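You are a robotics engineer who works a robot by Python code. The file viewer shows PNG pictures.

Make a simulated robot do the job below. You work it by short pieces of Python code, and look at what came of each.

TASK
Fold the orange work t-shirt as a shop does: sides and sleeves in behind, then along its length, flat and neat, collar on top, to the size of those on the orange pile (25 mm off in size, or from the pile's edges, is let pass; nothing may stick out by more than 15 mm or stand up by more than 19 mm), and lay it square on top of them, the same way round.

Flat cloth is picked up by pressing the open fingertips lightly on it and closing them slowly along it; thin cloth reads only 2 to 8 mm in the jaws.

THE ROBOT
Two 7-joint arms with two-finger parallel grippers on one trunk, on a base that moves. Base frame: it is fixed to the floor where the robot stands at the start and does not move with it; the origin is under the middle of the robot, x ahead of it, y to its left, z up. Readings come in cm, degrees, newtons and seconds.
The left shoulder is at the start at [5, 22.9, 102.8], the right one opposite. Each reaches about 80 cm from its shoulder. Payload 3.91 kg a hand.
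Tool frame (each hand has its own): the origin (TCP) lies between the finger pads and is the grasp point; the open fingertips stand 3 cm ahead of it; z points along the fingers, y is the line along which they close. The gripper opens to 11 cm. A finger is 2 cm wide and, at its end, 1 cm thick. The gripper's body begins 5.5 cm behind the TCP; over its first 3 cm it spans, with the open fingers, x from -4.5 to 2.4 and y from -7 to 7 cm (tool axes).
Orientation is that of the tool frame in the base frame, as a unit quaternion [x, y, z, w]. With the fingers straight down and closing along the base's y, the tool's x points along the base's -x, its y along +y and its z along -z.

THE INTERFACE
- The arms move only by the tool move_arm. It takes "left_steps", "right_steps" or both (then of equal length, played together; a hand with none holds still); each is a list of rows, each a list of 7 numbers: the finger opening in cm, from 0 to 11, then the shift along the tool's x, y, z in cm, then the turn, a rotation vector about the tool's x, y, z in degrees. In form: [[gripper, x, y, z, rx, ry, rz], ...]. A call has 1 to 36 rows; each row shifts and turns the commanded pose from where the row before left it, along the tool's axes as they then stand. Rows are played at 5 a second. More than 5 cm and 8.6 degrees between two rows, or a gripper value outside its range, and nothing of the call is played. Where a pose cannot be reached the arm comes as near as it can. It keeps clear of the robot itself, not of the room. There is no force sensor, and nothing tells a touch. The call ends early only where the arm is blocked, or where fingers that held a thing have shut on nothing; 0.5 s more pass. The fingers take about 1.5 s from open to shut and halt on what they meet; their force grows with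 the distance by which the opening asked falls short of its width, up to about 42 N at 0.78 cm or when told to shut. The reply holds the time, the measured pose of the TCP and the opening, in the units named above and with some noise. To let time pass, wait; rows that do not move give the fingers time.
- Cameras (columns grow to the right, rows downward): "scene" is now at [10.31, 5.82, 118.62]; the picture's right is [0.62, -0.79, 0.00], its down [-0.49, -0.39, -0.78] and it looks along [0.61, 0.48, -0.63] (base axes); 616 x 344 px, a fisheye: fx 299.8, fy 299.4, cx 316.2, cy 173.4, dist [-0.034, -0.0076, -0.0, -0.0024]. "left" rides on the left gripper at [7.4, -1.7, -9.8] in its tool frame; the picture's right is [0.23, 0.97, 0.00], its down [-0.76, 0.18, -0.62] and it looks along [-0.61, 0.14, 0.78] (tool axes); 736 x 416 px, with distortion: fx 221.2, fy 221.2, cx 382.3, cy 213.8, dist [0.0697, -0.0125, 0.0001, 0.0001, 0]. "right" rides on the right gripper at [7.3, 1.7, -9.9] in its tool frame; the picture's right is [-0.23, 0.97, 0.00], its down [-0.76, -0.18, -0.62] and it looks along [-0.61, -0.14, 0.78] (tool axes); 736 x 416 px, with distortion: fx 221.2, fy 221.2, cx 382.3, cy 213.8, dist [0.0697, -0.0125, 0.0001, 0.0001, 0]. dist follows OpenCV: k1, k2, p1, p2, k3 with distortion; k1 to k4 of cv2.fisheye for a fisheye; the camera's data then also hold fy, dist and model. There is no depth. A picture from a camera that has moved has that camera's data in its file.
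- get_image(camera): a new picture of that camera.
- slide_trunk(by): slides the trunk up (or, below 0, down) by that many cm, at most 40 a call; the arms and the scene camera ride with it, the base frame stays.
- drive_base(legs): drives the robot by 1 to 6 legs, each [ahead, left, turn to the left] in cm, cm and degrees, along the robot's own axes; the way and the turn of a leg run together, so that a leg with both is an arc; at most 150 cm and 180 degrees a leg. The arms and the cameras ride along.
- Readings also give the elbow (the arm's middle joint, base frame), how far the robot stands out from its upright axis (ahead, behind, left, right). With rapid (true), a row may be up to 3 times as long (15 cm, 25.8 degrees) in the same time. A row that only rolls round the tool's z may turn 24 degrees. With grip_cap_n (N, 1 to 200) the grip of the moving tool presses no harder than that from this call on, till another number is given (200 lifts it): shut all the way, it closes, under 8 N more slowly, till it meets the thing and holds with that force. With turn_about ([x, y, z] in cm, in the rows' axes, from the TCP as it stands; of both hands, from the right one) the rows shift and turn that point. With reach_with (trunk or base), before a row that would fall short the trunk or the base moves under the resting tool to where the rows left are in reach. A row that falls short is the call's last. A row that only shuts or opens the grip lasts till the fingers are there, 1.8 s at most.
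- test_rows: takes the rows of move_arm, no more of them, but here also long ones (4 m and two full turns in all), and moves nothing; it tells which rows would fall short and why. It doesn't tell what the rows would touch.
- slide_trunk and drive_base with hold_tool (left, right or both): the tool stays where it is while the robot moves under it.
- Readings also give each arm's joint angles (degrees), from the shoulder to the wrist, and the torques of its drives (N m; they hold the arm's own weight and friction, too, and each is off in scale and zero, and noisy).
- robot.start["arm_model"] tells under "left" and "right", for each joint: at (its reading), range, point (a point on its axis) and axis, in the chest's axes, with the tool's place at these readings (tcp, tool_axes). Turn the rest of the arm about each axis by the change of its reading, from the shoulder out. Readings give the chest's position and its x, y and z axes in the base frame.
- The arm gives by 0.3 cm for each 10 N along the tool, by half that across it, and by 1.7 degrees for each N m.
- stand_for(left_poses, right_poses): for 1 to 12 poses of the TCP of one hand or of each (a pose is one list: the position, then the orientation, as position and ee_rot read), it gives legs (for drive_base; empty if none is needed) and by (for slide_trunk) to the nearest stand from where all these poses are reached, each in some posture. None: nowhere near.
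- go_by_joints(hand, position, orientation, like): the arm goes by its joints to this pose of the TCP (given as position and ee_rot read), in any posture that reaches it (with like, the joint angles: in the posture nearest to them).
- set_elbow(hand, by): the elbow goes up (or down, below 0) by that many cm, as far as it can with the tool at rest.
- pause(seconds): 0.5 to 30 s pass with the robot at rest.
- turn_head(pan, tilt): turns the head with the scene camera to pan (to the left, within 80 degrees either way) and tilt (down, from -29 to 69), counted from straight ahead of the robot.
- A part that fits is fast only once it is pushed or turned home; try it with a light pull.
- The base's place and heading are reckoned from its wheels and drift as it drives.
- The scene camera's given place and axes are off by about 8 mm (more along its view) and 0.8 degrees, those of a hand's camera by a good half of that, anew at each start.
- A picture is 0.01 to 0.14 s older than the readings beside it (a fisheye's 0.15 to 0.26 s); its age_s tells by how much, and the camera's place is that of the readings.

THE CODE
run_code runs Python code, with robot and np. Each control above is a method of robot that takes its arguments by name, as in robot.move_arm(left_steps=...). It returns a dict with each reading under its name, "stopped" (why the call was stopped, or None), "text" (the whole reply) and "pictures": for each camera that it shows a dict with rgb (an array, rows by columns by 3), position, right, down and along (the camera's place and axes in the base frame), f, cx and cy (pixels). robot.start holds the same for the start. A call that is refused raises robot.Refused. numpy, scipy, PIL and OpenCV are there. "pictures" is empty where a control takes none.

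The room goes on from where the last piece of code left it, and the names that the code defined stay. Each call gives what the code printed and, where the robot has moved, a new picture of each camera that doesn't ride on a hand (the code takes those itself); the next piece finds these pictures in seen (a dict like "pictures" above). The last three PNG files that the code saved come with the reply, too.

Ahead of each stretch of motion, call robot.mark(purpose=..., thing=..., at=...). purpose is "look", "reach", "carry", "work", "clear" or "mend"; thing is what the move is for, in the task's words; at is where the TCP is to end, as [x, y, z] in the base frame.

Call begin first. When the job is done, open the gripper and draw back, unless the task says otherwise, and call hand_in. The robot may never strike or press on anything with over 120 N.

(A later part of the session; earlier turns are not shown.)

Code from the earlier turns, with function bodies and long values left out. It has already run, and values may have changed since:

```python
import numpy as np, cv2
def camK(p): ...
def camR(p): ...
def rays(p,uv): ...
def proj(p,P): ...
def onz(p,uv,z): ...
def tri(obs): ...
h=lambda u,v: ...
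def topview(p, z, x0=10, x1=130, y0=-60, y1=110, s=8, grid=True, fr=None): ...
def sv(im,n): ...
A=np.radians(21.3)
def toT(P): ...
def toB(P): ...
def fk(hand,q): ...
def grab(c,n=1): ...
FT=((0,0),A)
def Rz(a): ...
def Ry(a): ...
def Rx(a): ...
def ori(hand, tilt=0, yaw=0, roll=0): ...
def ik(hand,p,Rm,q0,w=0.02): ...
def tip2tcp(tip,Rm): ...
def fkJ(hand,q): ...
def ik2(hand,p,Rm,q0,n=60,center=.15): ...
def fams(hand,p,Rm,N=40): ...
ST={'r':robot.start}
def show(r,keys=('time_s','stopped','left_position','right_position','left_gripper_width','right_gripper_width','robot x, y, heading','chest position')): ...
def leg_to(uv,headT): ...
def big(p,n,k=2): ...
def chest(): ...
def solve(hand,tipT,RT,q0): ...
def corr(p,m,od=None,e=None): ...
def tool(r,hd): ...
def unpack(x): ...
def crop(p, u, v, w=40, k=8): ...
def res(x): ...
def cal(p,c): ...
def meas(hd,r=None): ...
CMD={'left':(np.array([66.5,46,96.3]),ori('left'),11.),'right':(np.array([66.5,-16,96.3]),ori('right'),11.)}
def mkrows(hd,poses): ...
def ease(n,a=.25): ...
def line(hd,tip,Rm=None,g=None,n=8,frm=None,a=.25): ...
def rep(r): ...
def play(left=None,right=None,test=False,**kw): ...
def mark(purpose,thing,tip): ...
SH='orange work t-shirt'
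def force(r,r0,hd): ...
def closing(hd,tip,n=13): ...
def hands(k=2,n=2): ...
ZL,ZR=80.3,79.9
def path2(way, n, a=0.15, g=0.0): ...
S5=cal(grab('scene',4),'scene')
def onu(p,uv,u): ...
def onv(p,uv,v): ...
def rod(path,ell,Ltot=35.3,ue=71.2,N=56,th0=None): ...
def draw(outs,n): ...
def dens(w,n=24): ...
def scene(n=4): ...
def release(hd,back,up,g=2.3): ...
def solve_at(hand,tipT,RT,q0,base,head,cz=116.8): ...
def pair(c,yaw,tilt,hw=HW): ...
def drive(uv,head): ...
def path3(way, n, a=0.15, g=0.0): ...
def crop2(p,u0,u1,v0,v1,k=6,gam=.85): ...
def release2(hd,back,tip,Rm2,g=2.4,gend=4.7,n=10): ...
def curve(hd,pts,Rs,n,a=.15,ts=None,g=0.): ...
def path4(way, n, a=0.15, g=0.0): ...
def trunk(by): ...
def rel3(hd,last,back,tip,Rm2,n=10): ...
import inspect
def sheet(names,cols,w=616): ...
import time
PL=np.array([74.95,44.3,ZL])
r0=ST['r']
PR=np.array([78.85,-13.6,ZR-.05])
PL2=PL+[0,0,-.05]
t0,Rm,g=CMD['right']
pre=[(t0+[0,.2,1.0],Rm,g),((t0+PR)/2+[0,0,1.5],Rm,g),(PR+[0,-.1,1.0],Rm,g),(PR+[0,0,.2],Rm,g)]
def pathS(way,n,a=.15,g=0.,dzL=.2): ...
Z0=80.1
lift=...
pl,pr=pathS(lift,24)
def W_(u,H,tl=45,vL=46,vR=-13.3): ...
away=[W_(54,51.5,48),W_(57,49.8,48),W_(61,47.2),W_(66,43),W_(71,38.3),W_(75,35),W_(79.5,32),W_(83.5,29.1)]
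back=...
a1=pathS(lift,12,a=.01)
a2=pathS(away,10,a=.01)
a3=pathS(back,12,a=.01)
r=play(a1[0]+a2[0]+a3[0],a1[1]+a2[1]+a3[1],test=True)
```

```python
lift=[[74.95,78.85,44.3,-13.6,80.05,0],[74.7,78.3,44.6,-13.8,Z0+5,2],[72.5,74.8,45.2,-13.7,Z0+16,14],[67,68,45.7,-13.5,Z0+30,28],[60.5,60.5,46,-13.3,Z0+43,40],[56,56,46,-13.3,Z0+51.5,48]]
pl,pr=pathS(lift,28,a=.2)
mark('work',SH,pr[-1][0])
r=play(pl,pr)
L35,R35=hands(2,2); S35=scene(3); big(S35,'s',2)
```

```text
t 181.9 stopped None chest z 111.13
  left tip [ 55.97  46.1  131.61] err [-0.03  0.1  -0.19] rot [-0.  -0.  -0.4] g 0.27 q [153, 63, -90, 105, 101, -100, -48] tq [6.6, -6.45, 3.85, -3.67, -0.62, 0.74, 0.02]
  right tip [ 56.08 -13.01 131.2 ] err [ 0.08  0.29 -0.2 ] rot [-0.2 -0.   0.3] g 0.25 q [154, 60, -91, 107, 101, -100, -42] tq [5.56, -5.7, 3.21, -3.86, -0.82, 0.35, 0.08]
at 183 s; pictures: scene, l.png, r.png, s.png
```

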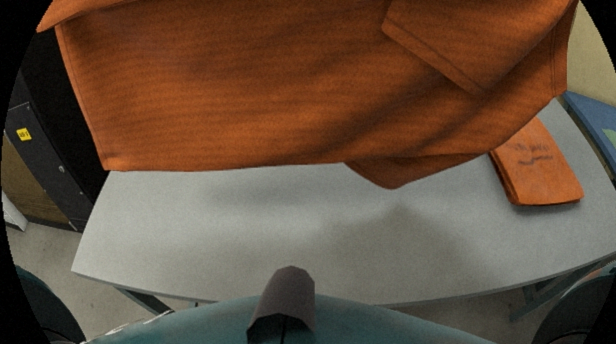

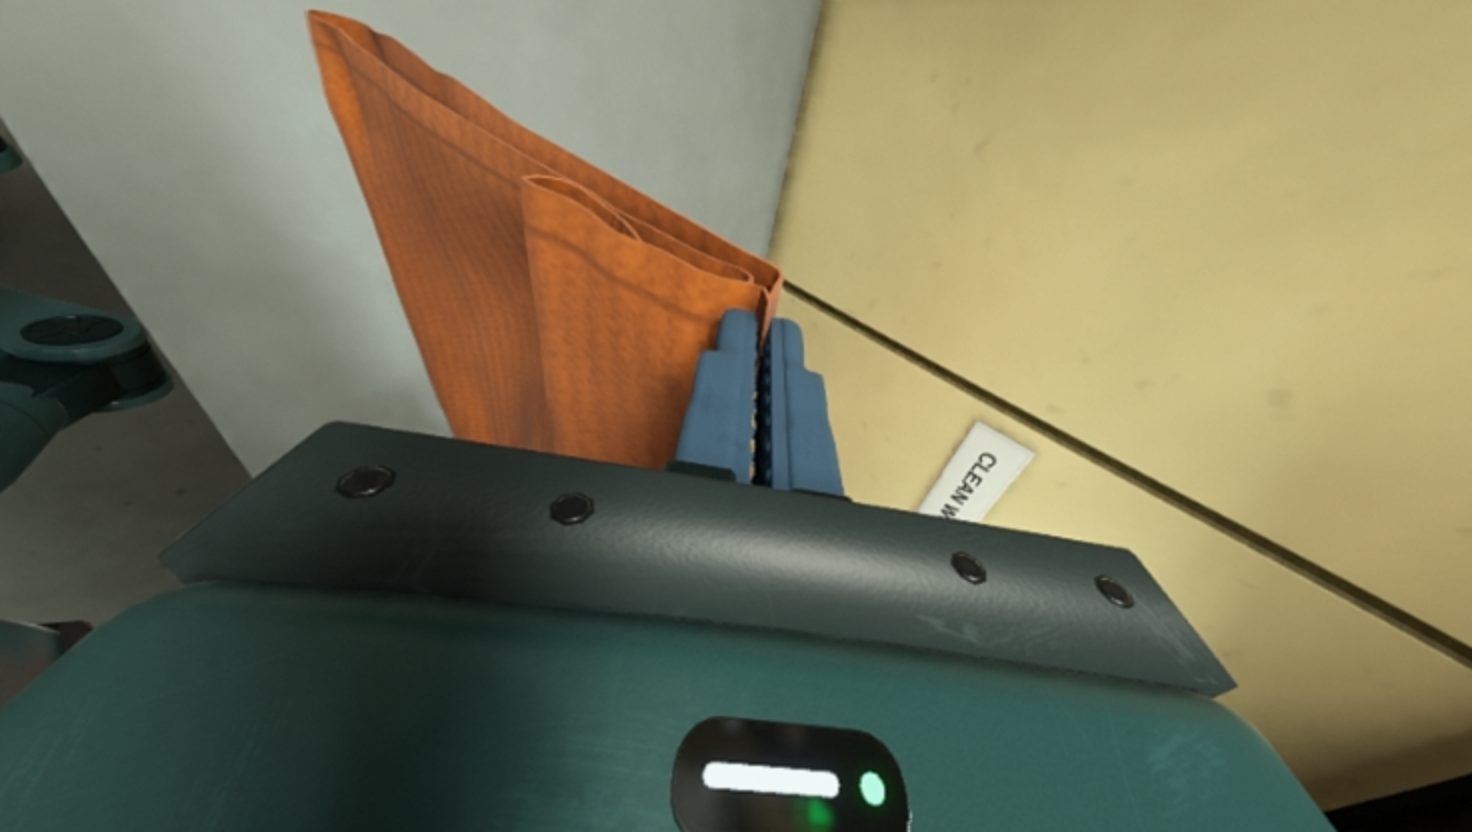

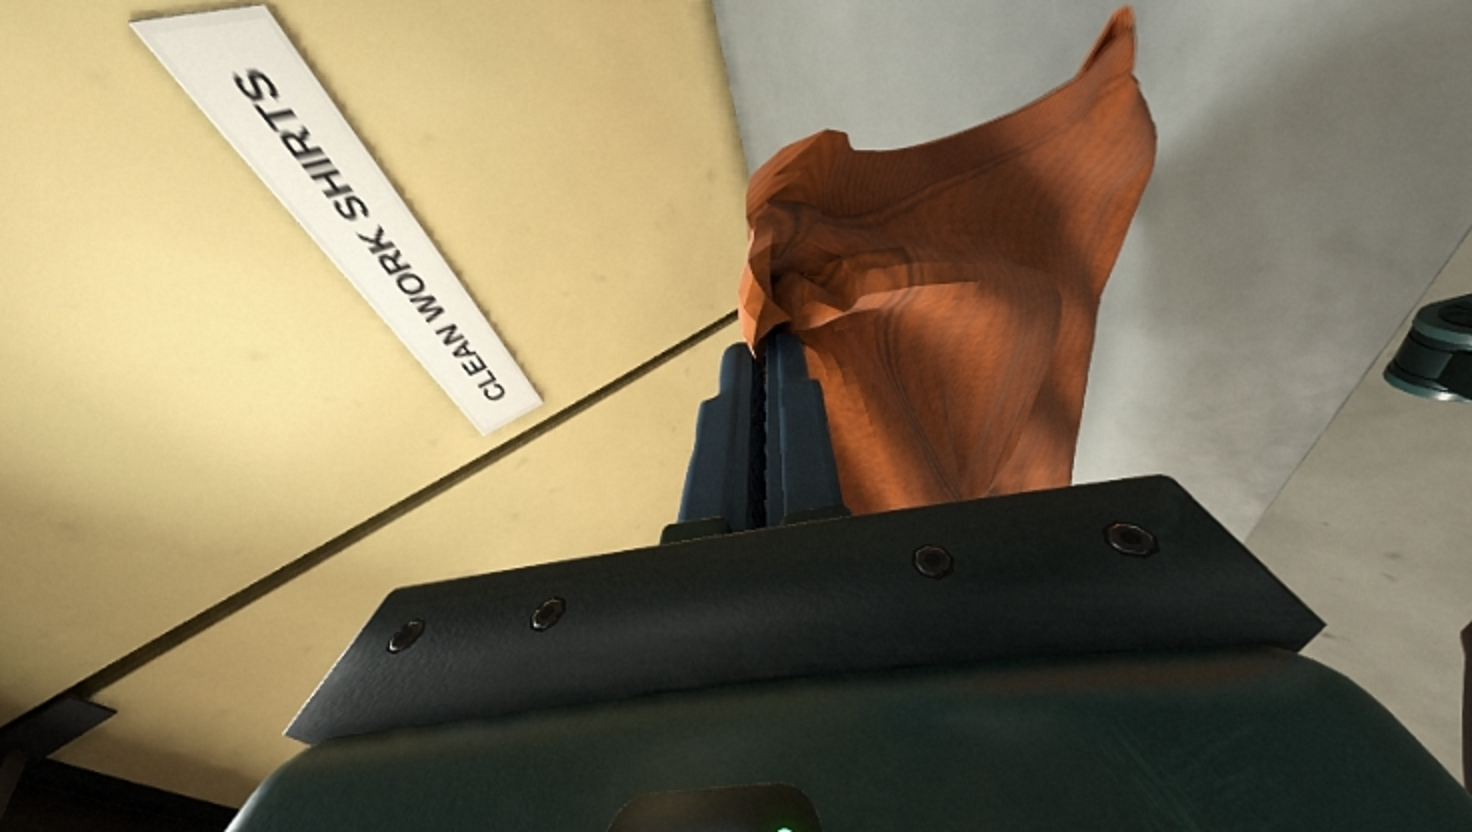

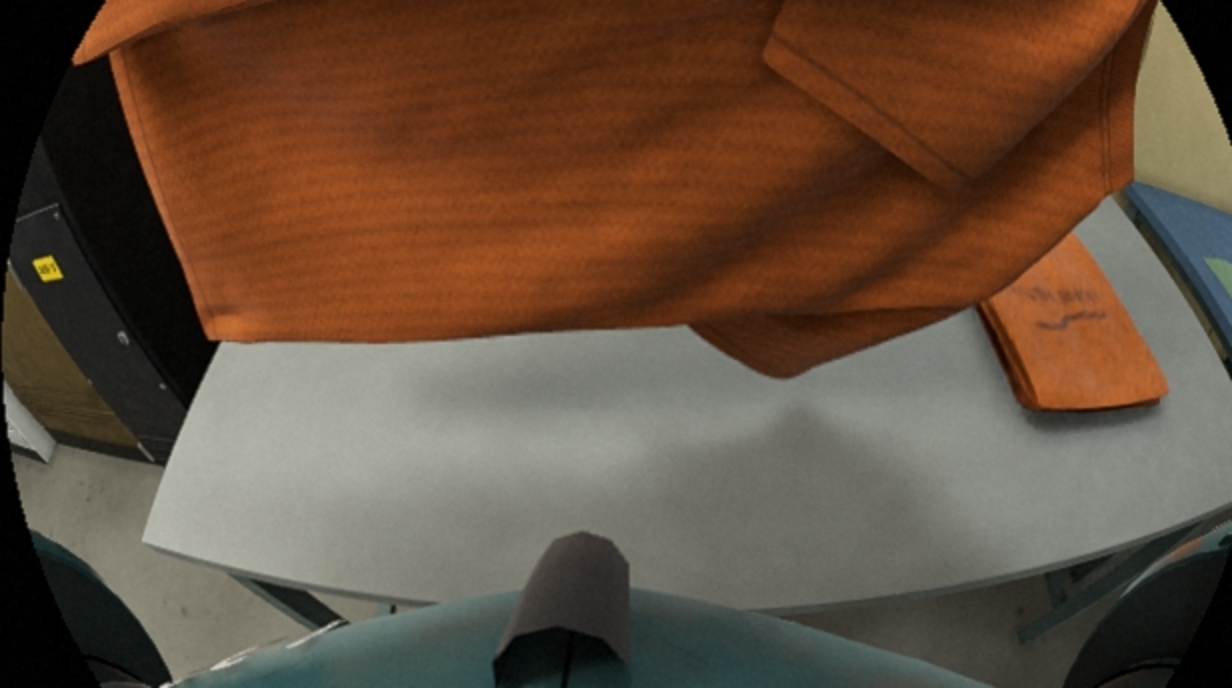

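```python
sv(sheet(['S4','S5','L5','R5','L6','R6'],2,736),'a')
X,e=tri([(S35,h(207,338)),(L35,h(312,12))]); print('far hem corner',toT(X),e)
X,e=tri([(S35,h(76,64)),(L35,h(525,178))]); print('near hem corner',toT(X),e)
X,e=tri([(S35,h(1133,182)),(R35,h(832,131))]); print('far collar tip?',toT(X),e)
X,e=tri([(S35,h(783,378)),(R35,h(1126,8))]); print('far sleeve tip?',toT(X),e)
def frontview(p,u,v0,v1,z0,z1,s=12):
    vs=v1-(np.arange(int((v1-v0)*s))+.5)/s; zs=z1-(np.arange(int((z1-z0)*s))+.5)/s
    Z,V=np.meshgrid(zs,vs,indexing='ij'); P=np.c_[np.full(Z.size,u),V.ravel(),Z.ravel()]@Rz(np.degrees(A)).T
    uv=proj(p,P).astype(np.float32); im=cv2.remap(np.ascontiguousarray(p['rgb']),uv[:,0].reshape(Z.shape),uv[:,1].reshape(Z.shape),cv2.INTER_CUBIC)
    ov=im.copy()
    for z in range(int(np.ceil(z0/5)*5),int(z1)+1,5): r_=int((z1-z)*s); cv2.line(ov,(0,r_),(im.shape[1],r_),(0,255,255),1); cv2.putText(im,str(z),(2,r_-2),0,.45,(0,255,255),1)
    for v in range(int(np.ceil(v0/5)*5),int(v1)+1,5): c=int((v1-v)*s); cv2.line(ov,(c,0),(c,im.shape[0]),(0,255,255),1); cv2.putText(im,str(v),(c+2,12),0,.45,(0,255,255),1)
    return cv2.addWeighted(im,.8,ov,.2,0)
sv(frontview(S35,57,-30,55,75,135,14),'b')
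```

```text
far hem corner [55.15 48.61 96.2 ] [0.43, 0.43]
near hem corner [ 53.83  47.89 122.22] [0.02, 0.02]
far collar tip? [ 59.39 -18.71 115.15] [5.74, 5.74]
far sleeve tip? [ 75.31 -10.69  60.01] [5.47, 5.47]
at 183 s; pictures: a.png, b.png
```

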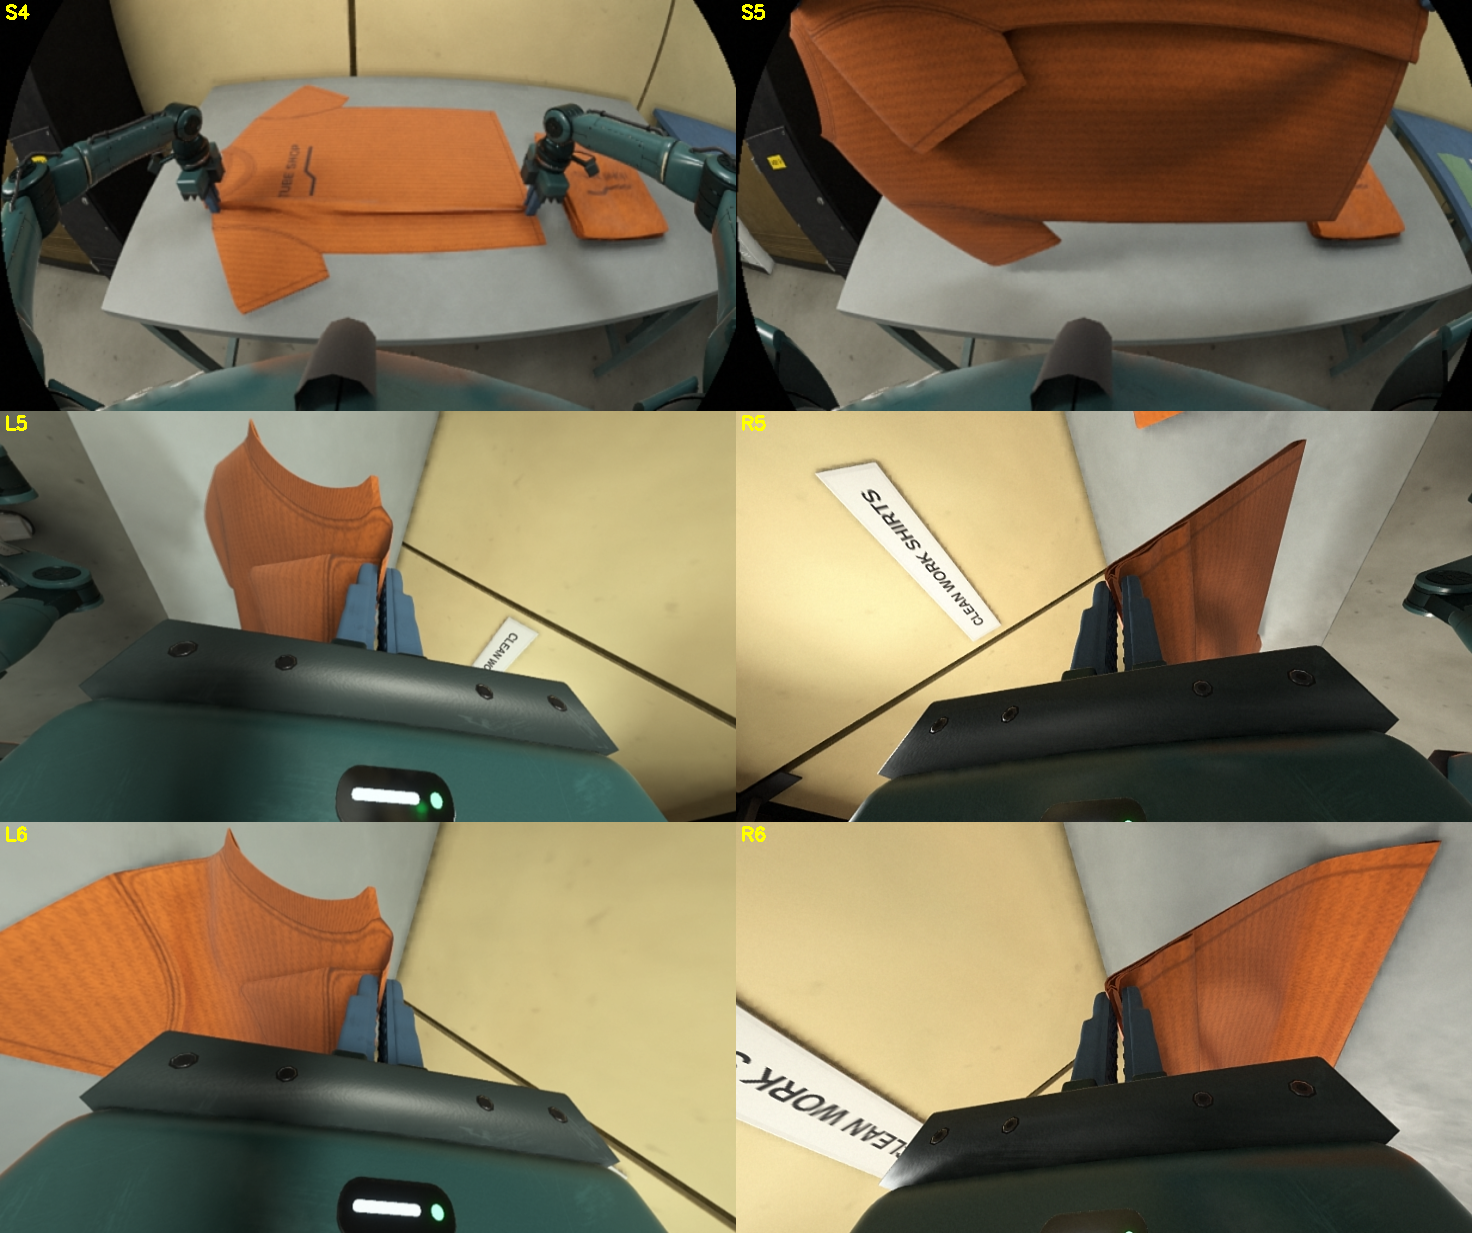

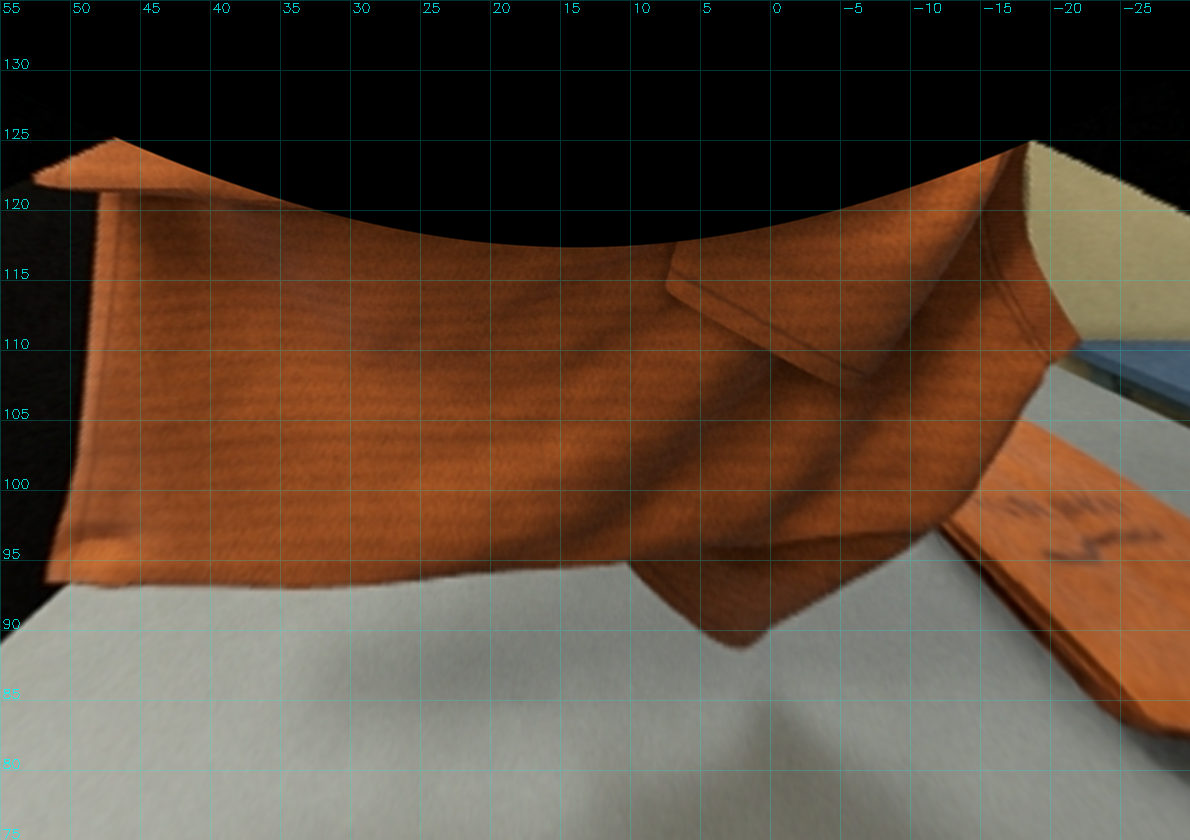

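```python
S35=scene(10); R35=cal(grab('right',6),'right')
sv(crop2(S35,620,1160,160,540,k=5,gam=.6),'s')
sv(crop2(R35,720,1200,0,500,k=4,gam=.7),'r')
X,e=tri([(S35,h(1133,182)),(R35,h(1126,8))]); print('far collar tip',toT(X),e)
print(toT(S35['position']),toT(R35['position']),toT(L35['position']))
for u in (52,56,60,63,66):
    P=onu(S35,[h(783,378),h(692,325),h(980,305),h(765,58),h(965,190)],u); print(u,P.round(1).tolist()); print('   R',(proj(R35,P@Rz(np.degrees(A)).T)*2).round().tolist(),'L',(proj(L35,P@Rz(np.degrees(A)).T)*2).round().tolist())
```

```text
far collar tip [ 54.26 -18.55 112.05] [0.21, 0.21]
[ 28.27  13.84 124.95] [ 45.84 -20.27 138.44] [ 45.78  52.7  139.19]
52 [[52.0, 4.2, 95.1], [52.0, 10.6, 100.0], [52.0, -7.9, 102.1], [52.0, 8.4, 116.2], [52.0, -3.3, 110.4]]
   R [[1167.0, 338.0], [1120.0, 432.0], [1194.0, 211.0], [1031.0, 539.0], [1110.0, 349.0]] L [[426.0, 520.0], [432.0, 511.0], [472.0, 618.0], [515.0, 639.0], [500.0, 651.0]]
56 [[56.0, 2.6, 90.0], [56.0, 10.0, 95.8], [56.0, -11.5, 98.2], [56.0, 7.5, 114.8], [56.0, -6.1, 107.9]]
   R [[1136.0, 287.0], [1087.0, 388.0], [1154.0, 125.0], [984.0, 490.0], [1061.0, 275.0]] L [[450.0, 488.0], [460.0, 474.0], [497.0, 592.0], [552.0, 604.0], [529.0, 624.0]]
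60 [[60.0, 1.0, 85.0], [60.0, 9.5, 91.6], [60.0, -15.2, 94.4], [60.0, 6.6, 113.3], [60.0, -9.0, 105.5]]
   R [[1111.0, 244.0], [1061.0, 352.0], [1120.0, 49.0], [944.0, 450.0], [1020.0, 211.0]] L [[470.0, 461.0], [483.0, 443.0], [517.0, 571.0], [583.0, 575.0], [553.0, 601.0]]
63 [[63.0, -0.3, 81.2], [63.0, 9.0, 88.5], [63.0, -17.9, 91.5], [63.0, 5.9, 112.2], [63.0, -11.2, 103.7]]
   R [[1095.0, 216.0], [1045.0, 329.0], [1097.0, -2.0], [919.0, 424.0], [992.0, 167.0]] L [[482.0, 444.0], [497.0, 423.0], [529.0, 558.0], [602.0, 556.0], [568.0, 587.0]]
66 [[66.0, -1.5, 77.4], [66.0, 8.6, 85.3], [66.0, -20.6, 88.6], [66.0, 5.2, 111.1], [66.0, -13.4, 101.8]]
   R [[1081.0, 191.0], [1030.0, 309.0], [1077.0, -49.0], [896.0, 400.0], [967.0, 127.0]] L [[493.0, 430.0], [510.0, 406.0], [540.0, 547.0], [620.0, 540.0], [581.0, 574.0]]
at 183 s; pictures: s.png, r.png
```

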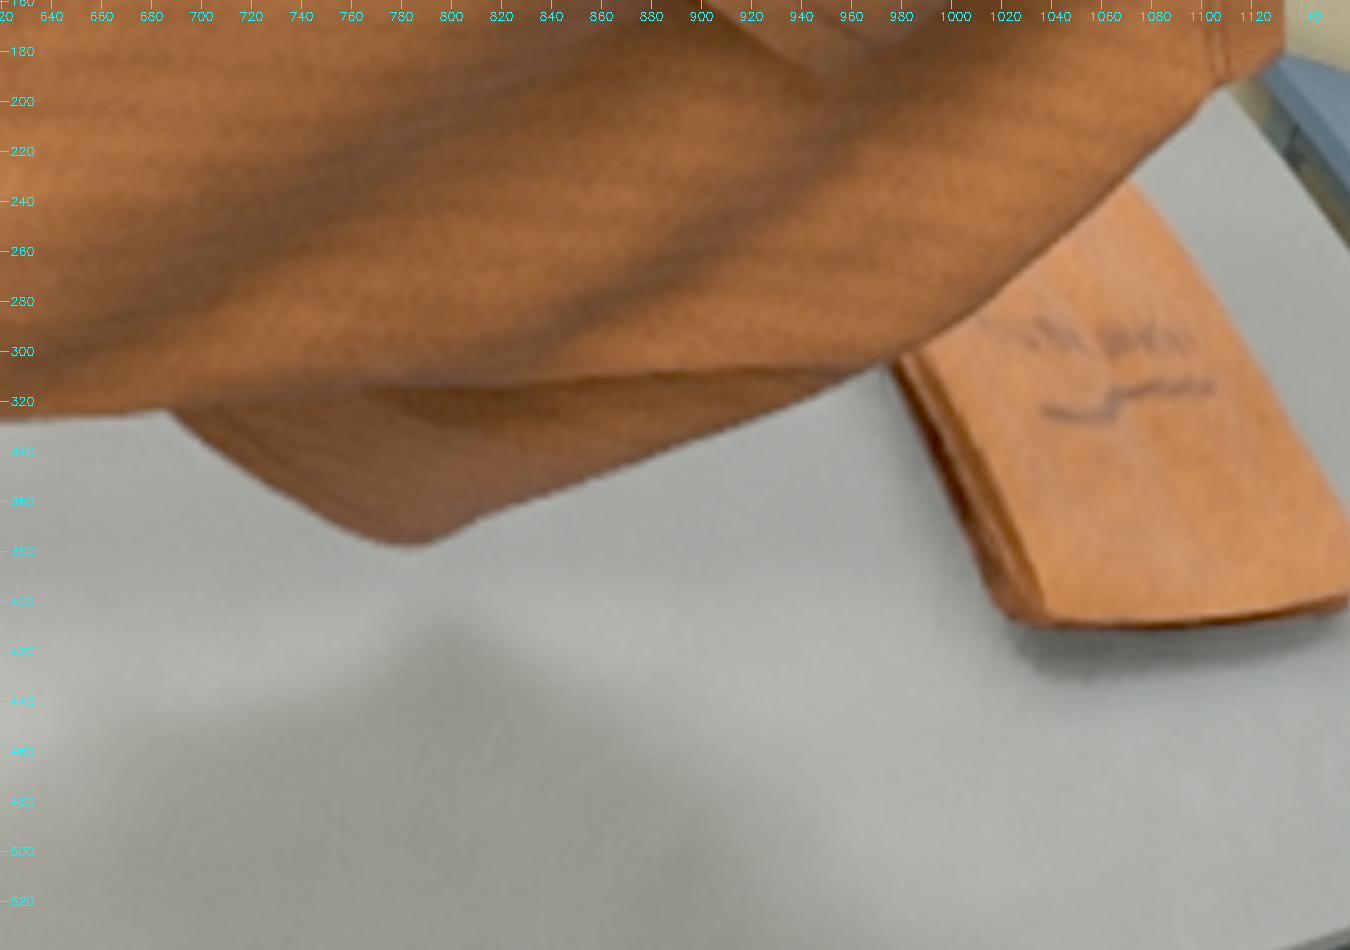

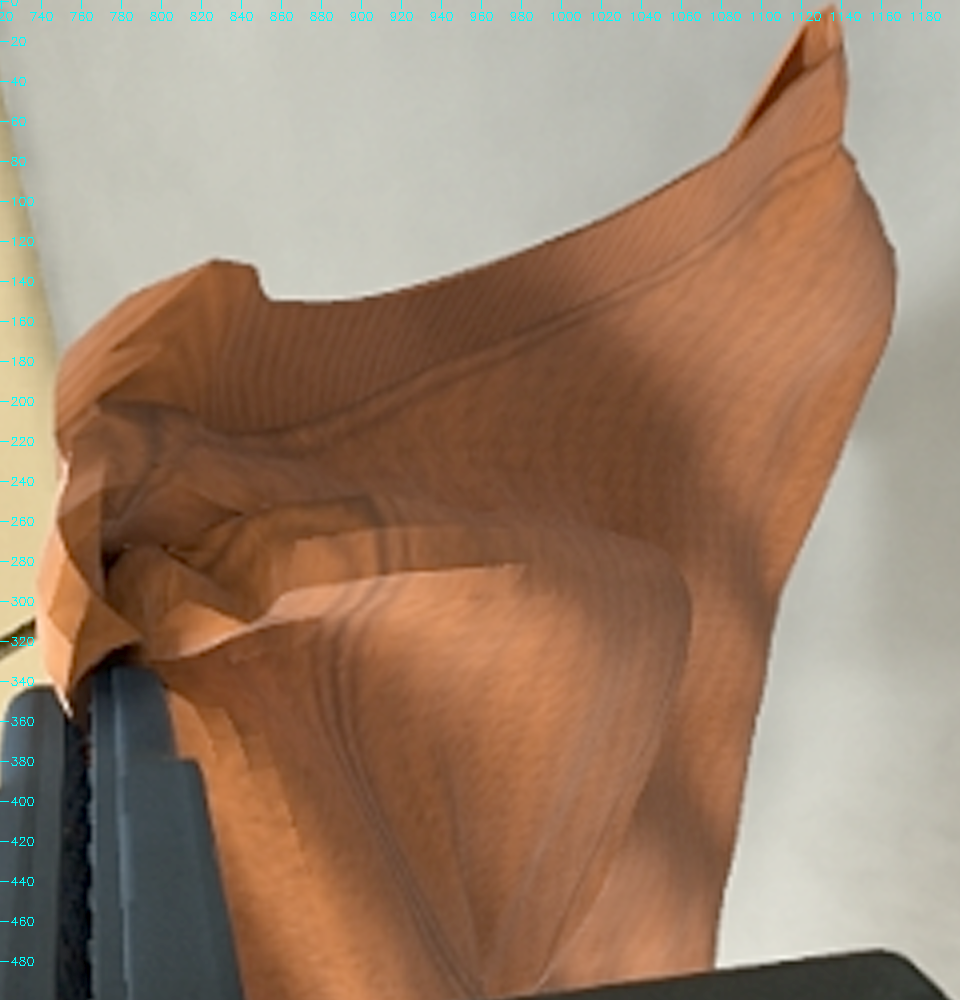

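```python
def enh(im,lo=120,hi=185):
    g=im.astype(float); return np.clip((g-lo)/(hi-lo)*255,0,255).astype(np.uint8)
sv(enh(topview(S35,79.9,38,85,-35,65,s=14,fr=FT)),'a')
sv(enh(topview(S5,79.9,38,85,-35,65,s=14,fr=FT),110,190),'b')
print(onu(S5,[((995-736)*616/736,264*344/411),((1060-736)*616/736,241*344/411)],51),toT(S5['position']))
```

```text
[[51.   30.36 85.41]
 [51.   19.24 91.72]] [ 22.73  11.94 130.61]
at 183 s; pictures: a.png, b.png
```

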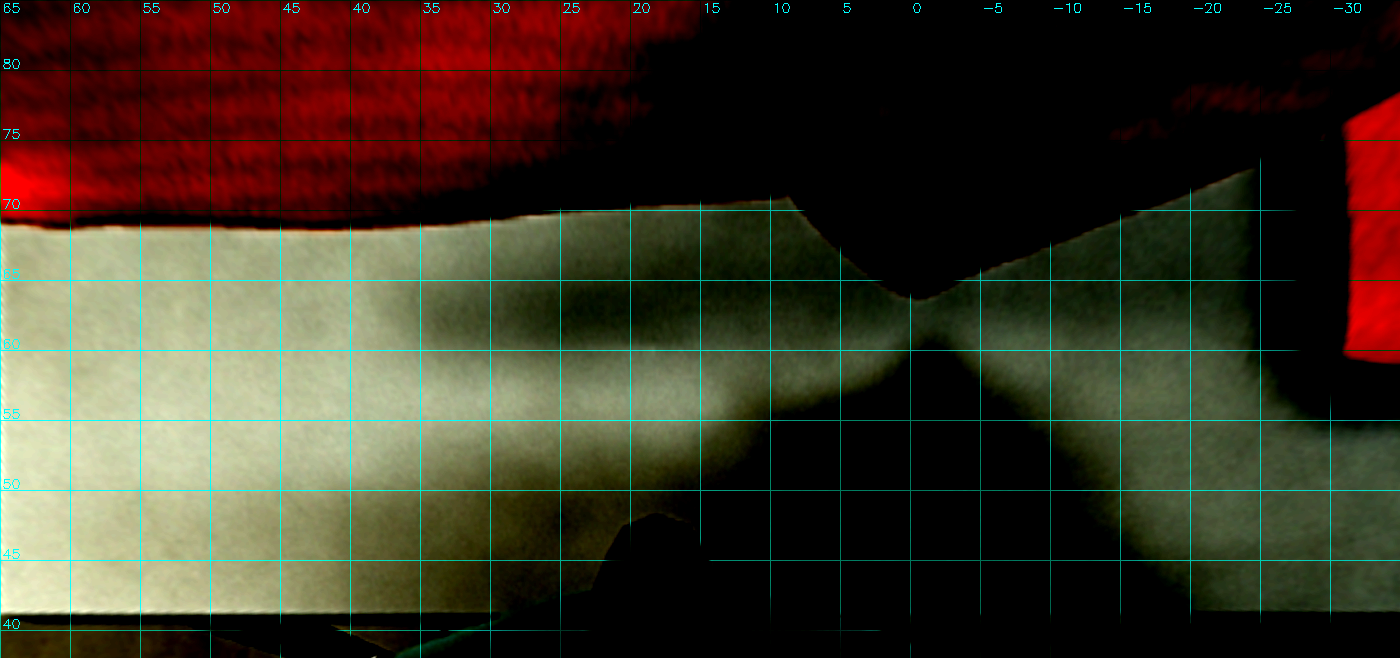

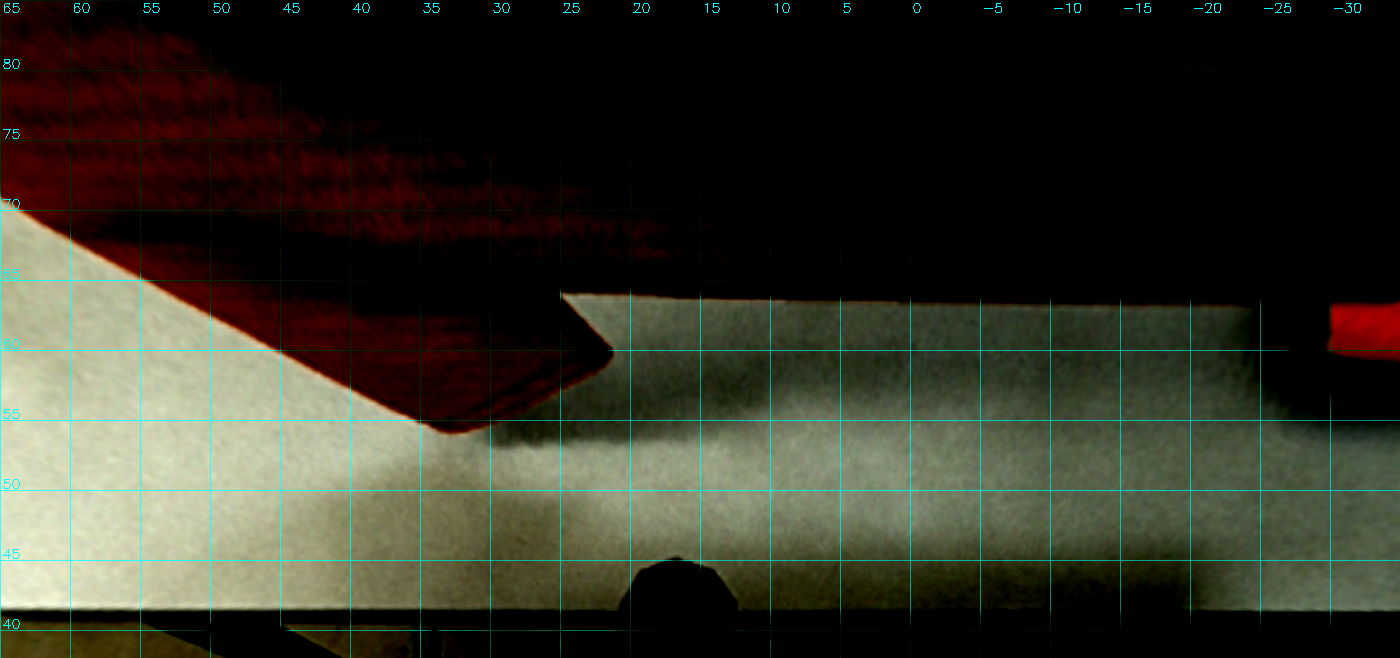

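```python
def chain_sim(rows,u0=56.,H0=51.5,mu=.3,drag=1.,ell=2.2,Ltot=50.8,N=26,kink=1.0,T=None,dt=1e-3,x0=None,rec=.1,beta=.01):
    # rows: list of (u,H) at 5 Hz. 2D elastic chain, implicit in the constraints
    ds=Ltot/N; s=np.arange(N+1)*ds; w=np.where(s<37.5,1.,np.maximum(.04,.42*(Ltot-s)/13.3+.03)); w=np.where((s>24)&(s<37.5),1-.15*(s-24)/13.5,w)
    m=w*ds; g=981.; B=w*g*ell**3
    k0=kink*np.exp(-((s-36)/3.)**2)/ (3*np.sqrt(np.pi))*ds; B=B*(1+6*np.exp(-((s-38)/5.)**2))
    x=np.c_[np.full(N+1,u0),H0-s] if x0 is None else x0.copy(); v=np.zeros_like(x)
    P=np.array([(u0,H0)]+list(rows)); tt=np.arange(len(P))*.2; T=T or tt[-1]+1.2
    hp=P[0].astype(float).copy(); hv=np.zeros(2); out=[]; im=1/m; im[0]=0; th_prev=None
    from scipy.linalg import solve_banded
    for it in range(int(T/dt)):
        t=it*dt; tc=np.floor(max(t-.04,0)*10)/10; aim=np.array([np.interp(tc,tt,P[:,0]),np.interp(tc,tt,P[:,1])])
        hv+=dt*(13**2*(aim-hp)-26*hv); hp+=dt*hv
        e=np.diff(x,axis=0); a=np.arctan2(e[:,0],-e[:,1]); th=(np.diff(a)+np.pi)%(2*np.pi)-np.pi
        if th_prev is None: th_prev=th
        Mo=B[1:-1]/ds*(th-k0[1:-1]+beta*(th-th_prev)/dt); th_prev=th
        nrm=np.c_[np.cos(a),np.sin(a)]/ds; Q=np.zeros(N); Q[:-1]+=Mo; Q[1:]-=Mo
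        F=np.zeros_like(x); F[1:]+=Q[:,None]*nrm; F[:-1]-=Q[:,None]*nrm
        pen=np.maximum(-x[:,1],0); Nf=m*np.maximum(4e4*pen-150*v[:,1]*(pen>0),0)
        F[:,1]+=Nf-m*g; F[:,0]-=mu*Nf*np.tanh(v[:,0]/1.5)
        v+=dt*(F/m[:,None]-drag*v); xn=x+dt*v; xn[0]=hp
        for _ in range(2):
            e=np.diff(xn,axis=0); l=np.linalg.norm(e,axis=1); d=e/l[:,None]
            ab=np.zeros((3,N)); ab[1]=im[:-1]+im[1:]; o=-im[1:-1]*(d[:-1]*d[1:]).sum(1); ab[0,1:]=o; ab[2,:-1]=o
            lam=solve_banded((1,1),ab,l-ds,check_finite=False); c=lam[:,None]*d; xn[1:]-=im[1:,None]*c; xn[:-1]+=im[:-1,None]*c
        v=(xn-x)/dt; x=xn
        if it%int(rec/dt)==0: out.append(x.copy())
    return out
t0=time.time()
for kk in (.6,1.0,1.5):
    o=chain_sim([(56,51.5)],kink=kk,drag=8,T=1.5,dt=5e-4,beta=.002); print(kk,o[-1][[10,17,20,23,26]].round(1).tolist(),time.time()-t0)
```

```text
0.6 [[56.0, 32.0], [55.8, 18.3], [56.1, 12.5], [56.7, 6.6], [56.9, 0.8]] 0.3631432056427002
1.0 [[56.0, 32.0], [55.7, 18.3], [56.1, 12.5], [57.2, 6.8], [57.5, 0.9]] 0.7582385540008545
1.5 [[56.0, 32.0], [55.5, 18.3], [56.2, 12.7], [57.8, 7.1], [58.3, 1.2]] 1.1625428199768066
at 183 s; pictures: none, as the robot has not moved
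```

```python
src=inspect.getsource(chain_sim).replace("beta=.01):","beta=.002,st=40):").replace("(1+6*np.exp","(1+st*np.exp")
exec(src)
for kk,st in ((.6,60),(1.0,30),(.8,100)):
    o=chain_sim([(56,51.5)],kink=kk,st=st,drag=8,T=1.5,dt=2e-4,beta=.0002); print(kk,st,o[-1][[10,17,20,23,26]].round(1).tolist())
```

```text
0.6 60 [[56.0, 32.0], [55.5, 18.3], [56.1, 12.5], [57.9, 7.0], [59.1, 1.2]]
1.0 30 [[56.0, 32.0], [55.3, 18.3], [56.1, 12.7], [58.5, 7.3], [59.9, 1.6]]
0.8 100 [[56.0, 32.0], [55.2, 18.3], [56.1, 12.7], [58.8, 7.4], [60.9, 2.0]]
at 183 s; pictures: none, as the robot has not moved
```

```python
KW=dict(kink=.95,st=100,dt=2e-4,beta=.0002)
x0=chain_sim([(56,51.5)],drag=8,T=2,**KW)[-1]; print(x0[-1])
paths={
'slow':[(57,51),(59.5,49.6),(63,47.2),(66,44.7),(69,42.2),(72,39.4),(75,36.6),(78,34.2),(81,32.2),(84,30),(85.5,29.1)],
'flat25':[(60.5,51.5),(65,51),(68.5,47.8),(71,43.8),(73.5,39.8),(76.5,36),(80,33),(83.5,30.5),(85.5,29.1)],
'fast':[(64,51.5),(72,48),(76,40),(79,35),(82,32),(84.5,30),(85.5,29.1)],
'swing':[(53,51.5),(49.5,51.5),(48,51.5),(52.5,51.5),(57.3,51.2),(61.5,48.8),(65,45.4),(68.5,42),(72,38.8),(75.7,35.8),(79.5,33.2),(83,30.8),(85.5,29.1)],
'swing2':[(52,51.5),(48,51.5),(55,51.5),(63,50),(68,44),(72,39),(76,35.5),(80,32.8),(83.5,30.5),(85.5,29.1)],
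}
def show(res,name):
    im=np.full((len(res)*260,len(res[0][1])*380,3),255,np.uint8)
    for i,(nm,os_) in enumerate(res):
        for j,(lab,o) in enumerate(os_):
            for k,x in enumerate(o):
                c=int(220*(1-k/len(o))); P=np.c_[j*380+(x[:,0]-35)*5.5,i*260+245-x[:,1]*4.5].astype(np.int32)
                cv2.polylines(im,[P],False,(255,0,0) if k==len(o)-1 else (c,c,255),2 if k==len(o)-1 else 1)
            cv2.putText(im,f'{nm} {lab} tip {o[-1][-1,0]:.1f} e {o[-1][19,0]:.1f}',(j*380+5,i*260+12),0,.45,(0,0,0),1)
    sv(im,name)
res=[]
for nm,p in paths.items():
    res.append((nm,[(f'mu{mu} d{d}',chain_sim(p,mu=mu,drag=d,x0=x0,**KW)) for mu,d in ((.2,.5),(.4,.5),(.4,3),(.8,1))]))
show(res,'a')
```

```text
[61.78  2.5 ]
at 183 s; pictures: a.png
```

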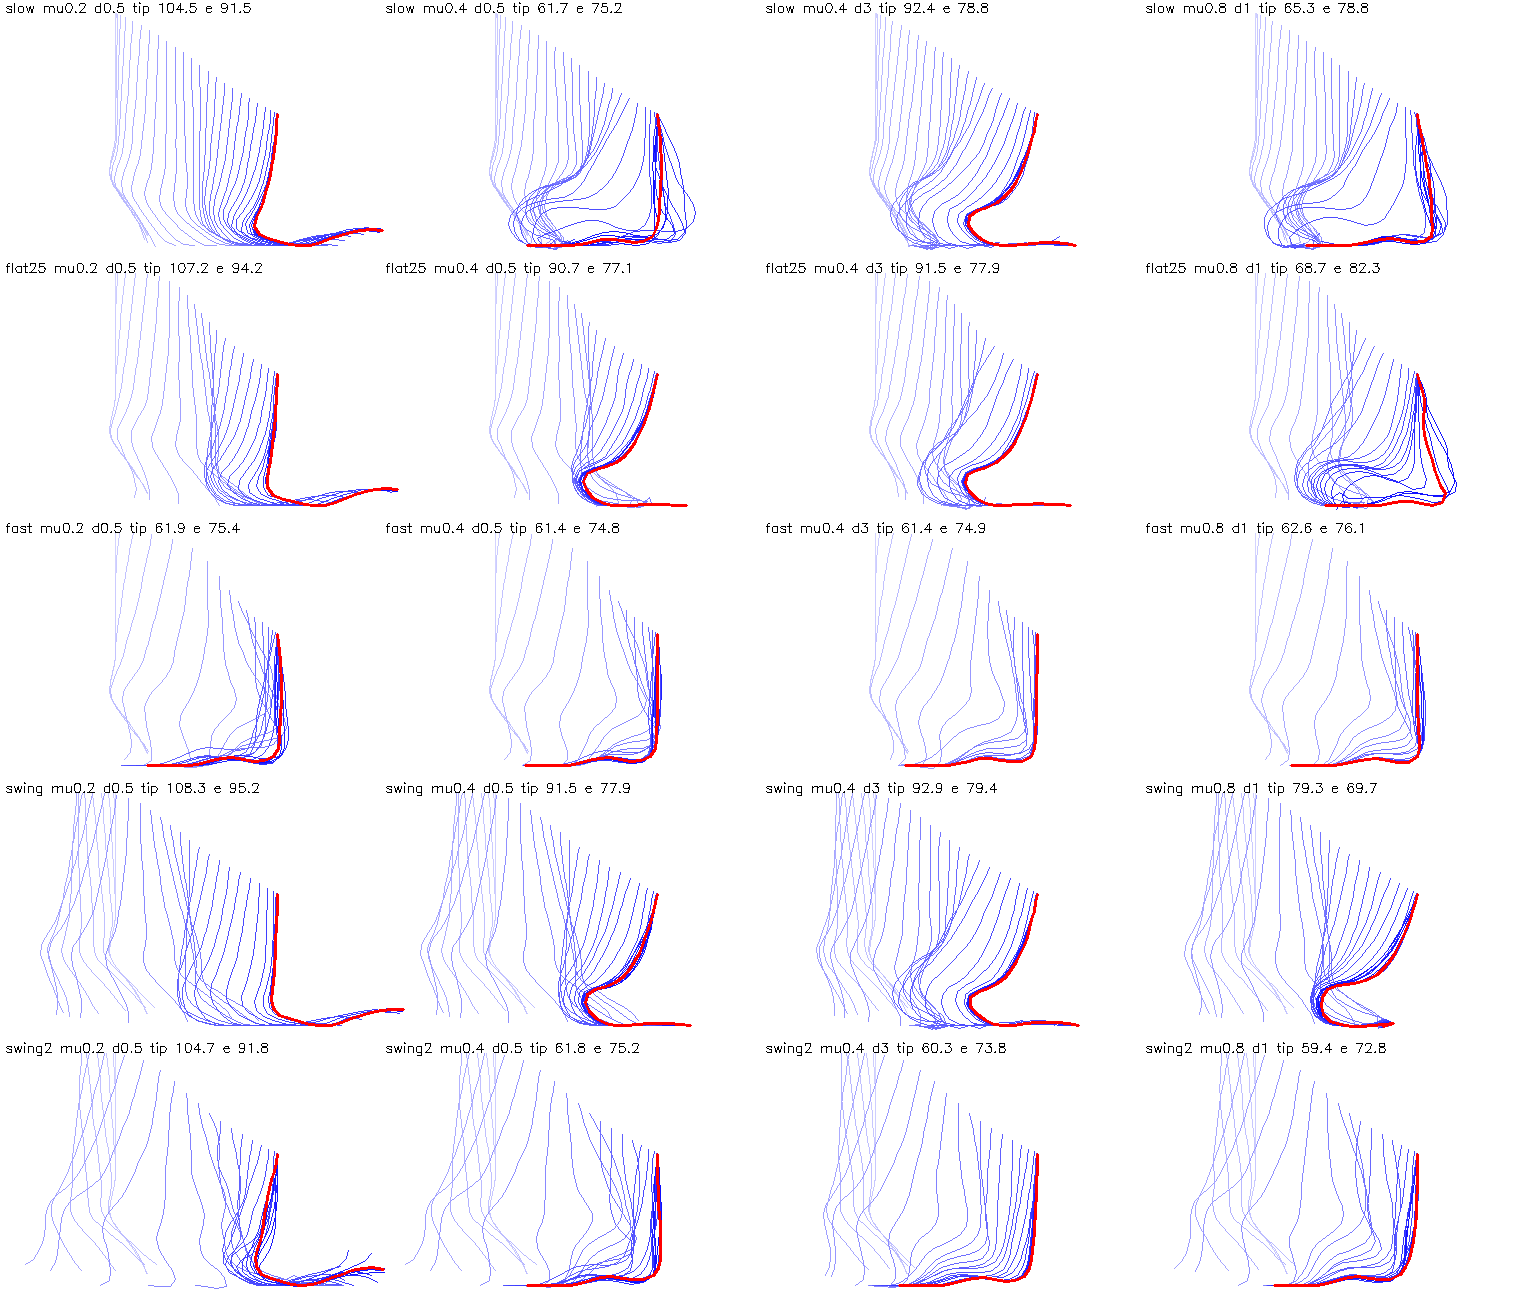

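```python
src2=src.replace("def chain_sim","def hem_sim").replace("m=w*ds;","w=w*0+1; m=w*ds;").replace("(s-36)/3.","(s-30)/3.")
exec(src2)
KH=dict(kink=-.3,st=0,dt=5e-4,beta=.002,Ltot=36.6,N=24)
xh=hem_sim([(56,51.5)],drag=8,T=2,**KH)[-1]
paths={
'fast':[(64,51.5),(72,48),(76,40),(79,35),(82,32),(84.5,30),(85.5,29.1)],
'f2':[(64,51),(72,45.5),(78,38),(82,33),(84.5,30.3),(85.5,29.1)],
'two':[(64,51),(71,46),(74,40.5),(75,39)],
'two2':[(63,50.5),(69,45),(72,40.5),(73,39.3)],
'two3':[(65,50.5),(72,44),(74.5,39.5)],
}
res=[];resh=[]
for nm,p in paths.items():
    res.append((nm,[(f'mu{mu} d{d}',chain_sim(p,mu=mu,drag=d,x0=x0,**KW)) for mu,d in ((.15,.5),(.3,.5),(.4,3),(.8,1))]))
    resh.append((nm,[(f'mu{mu} d{d}',hem_sim(p,mu=mu,drag=d,x0=xh,**KH)) for mu,d in ((.15,.5),(.3,.5),(.4,3),(.8,1))]))
show(res,'a'); show(resh,'b')
```

```text
at 183 s; pictures: a.png, b.png
```

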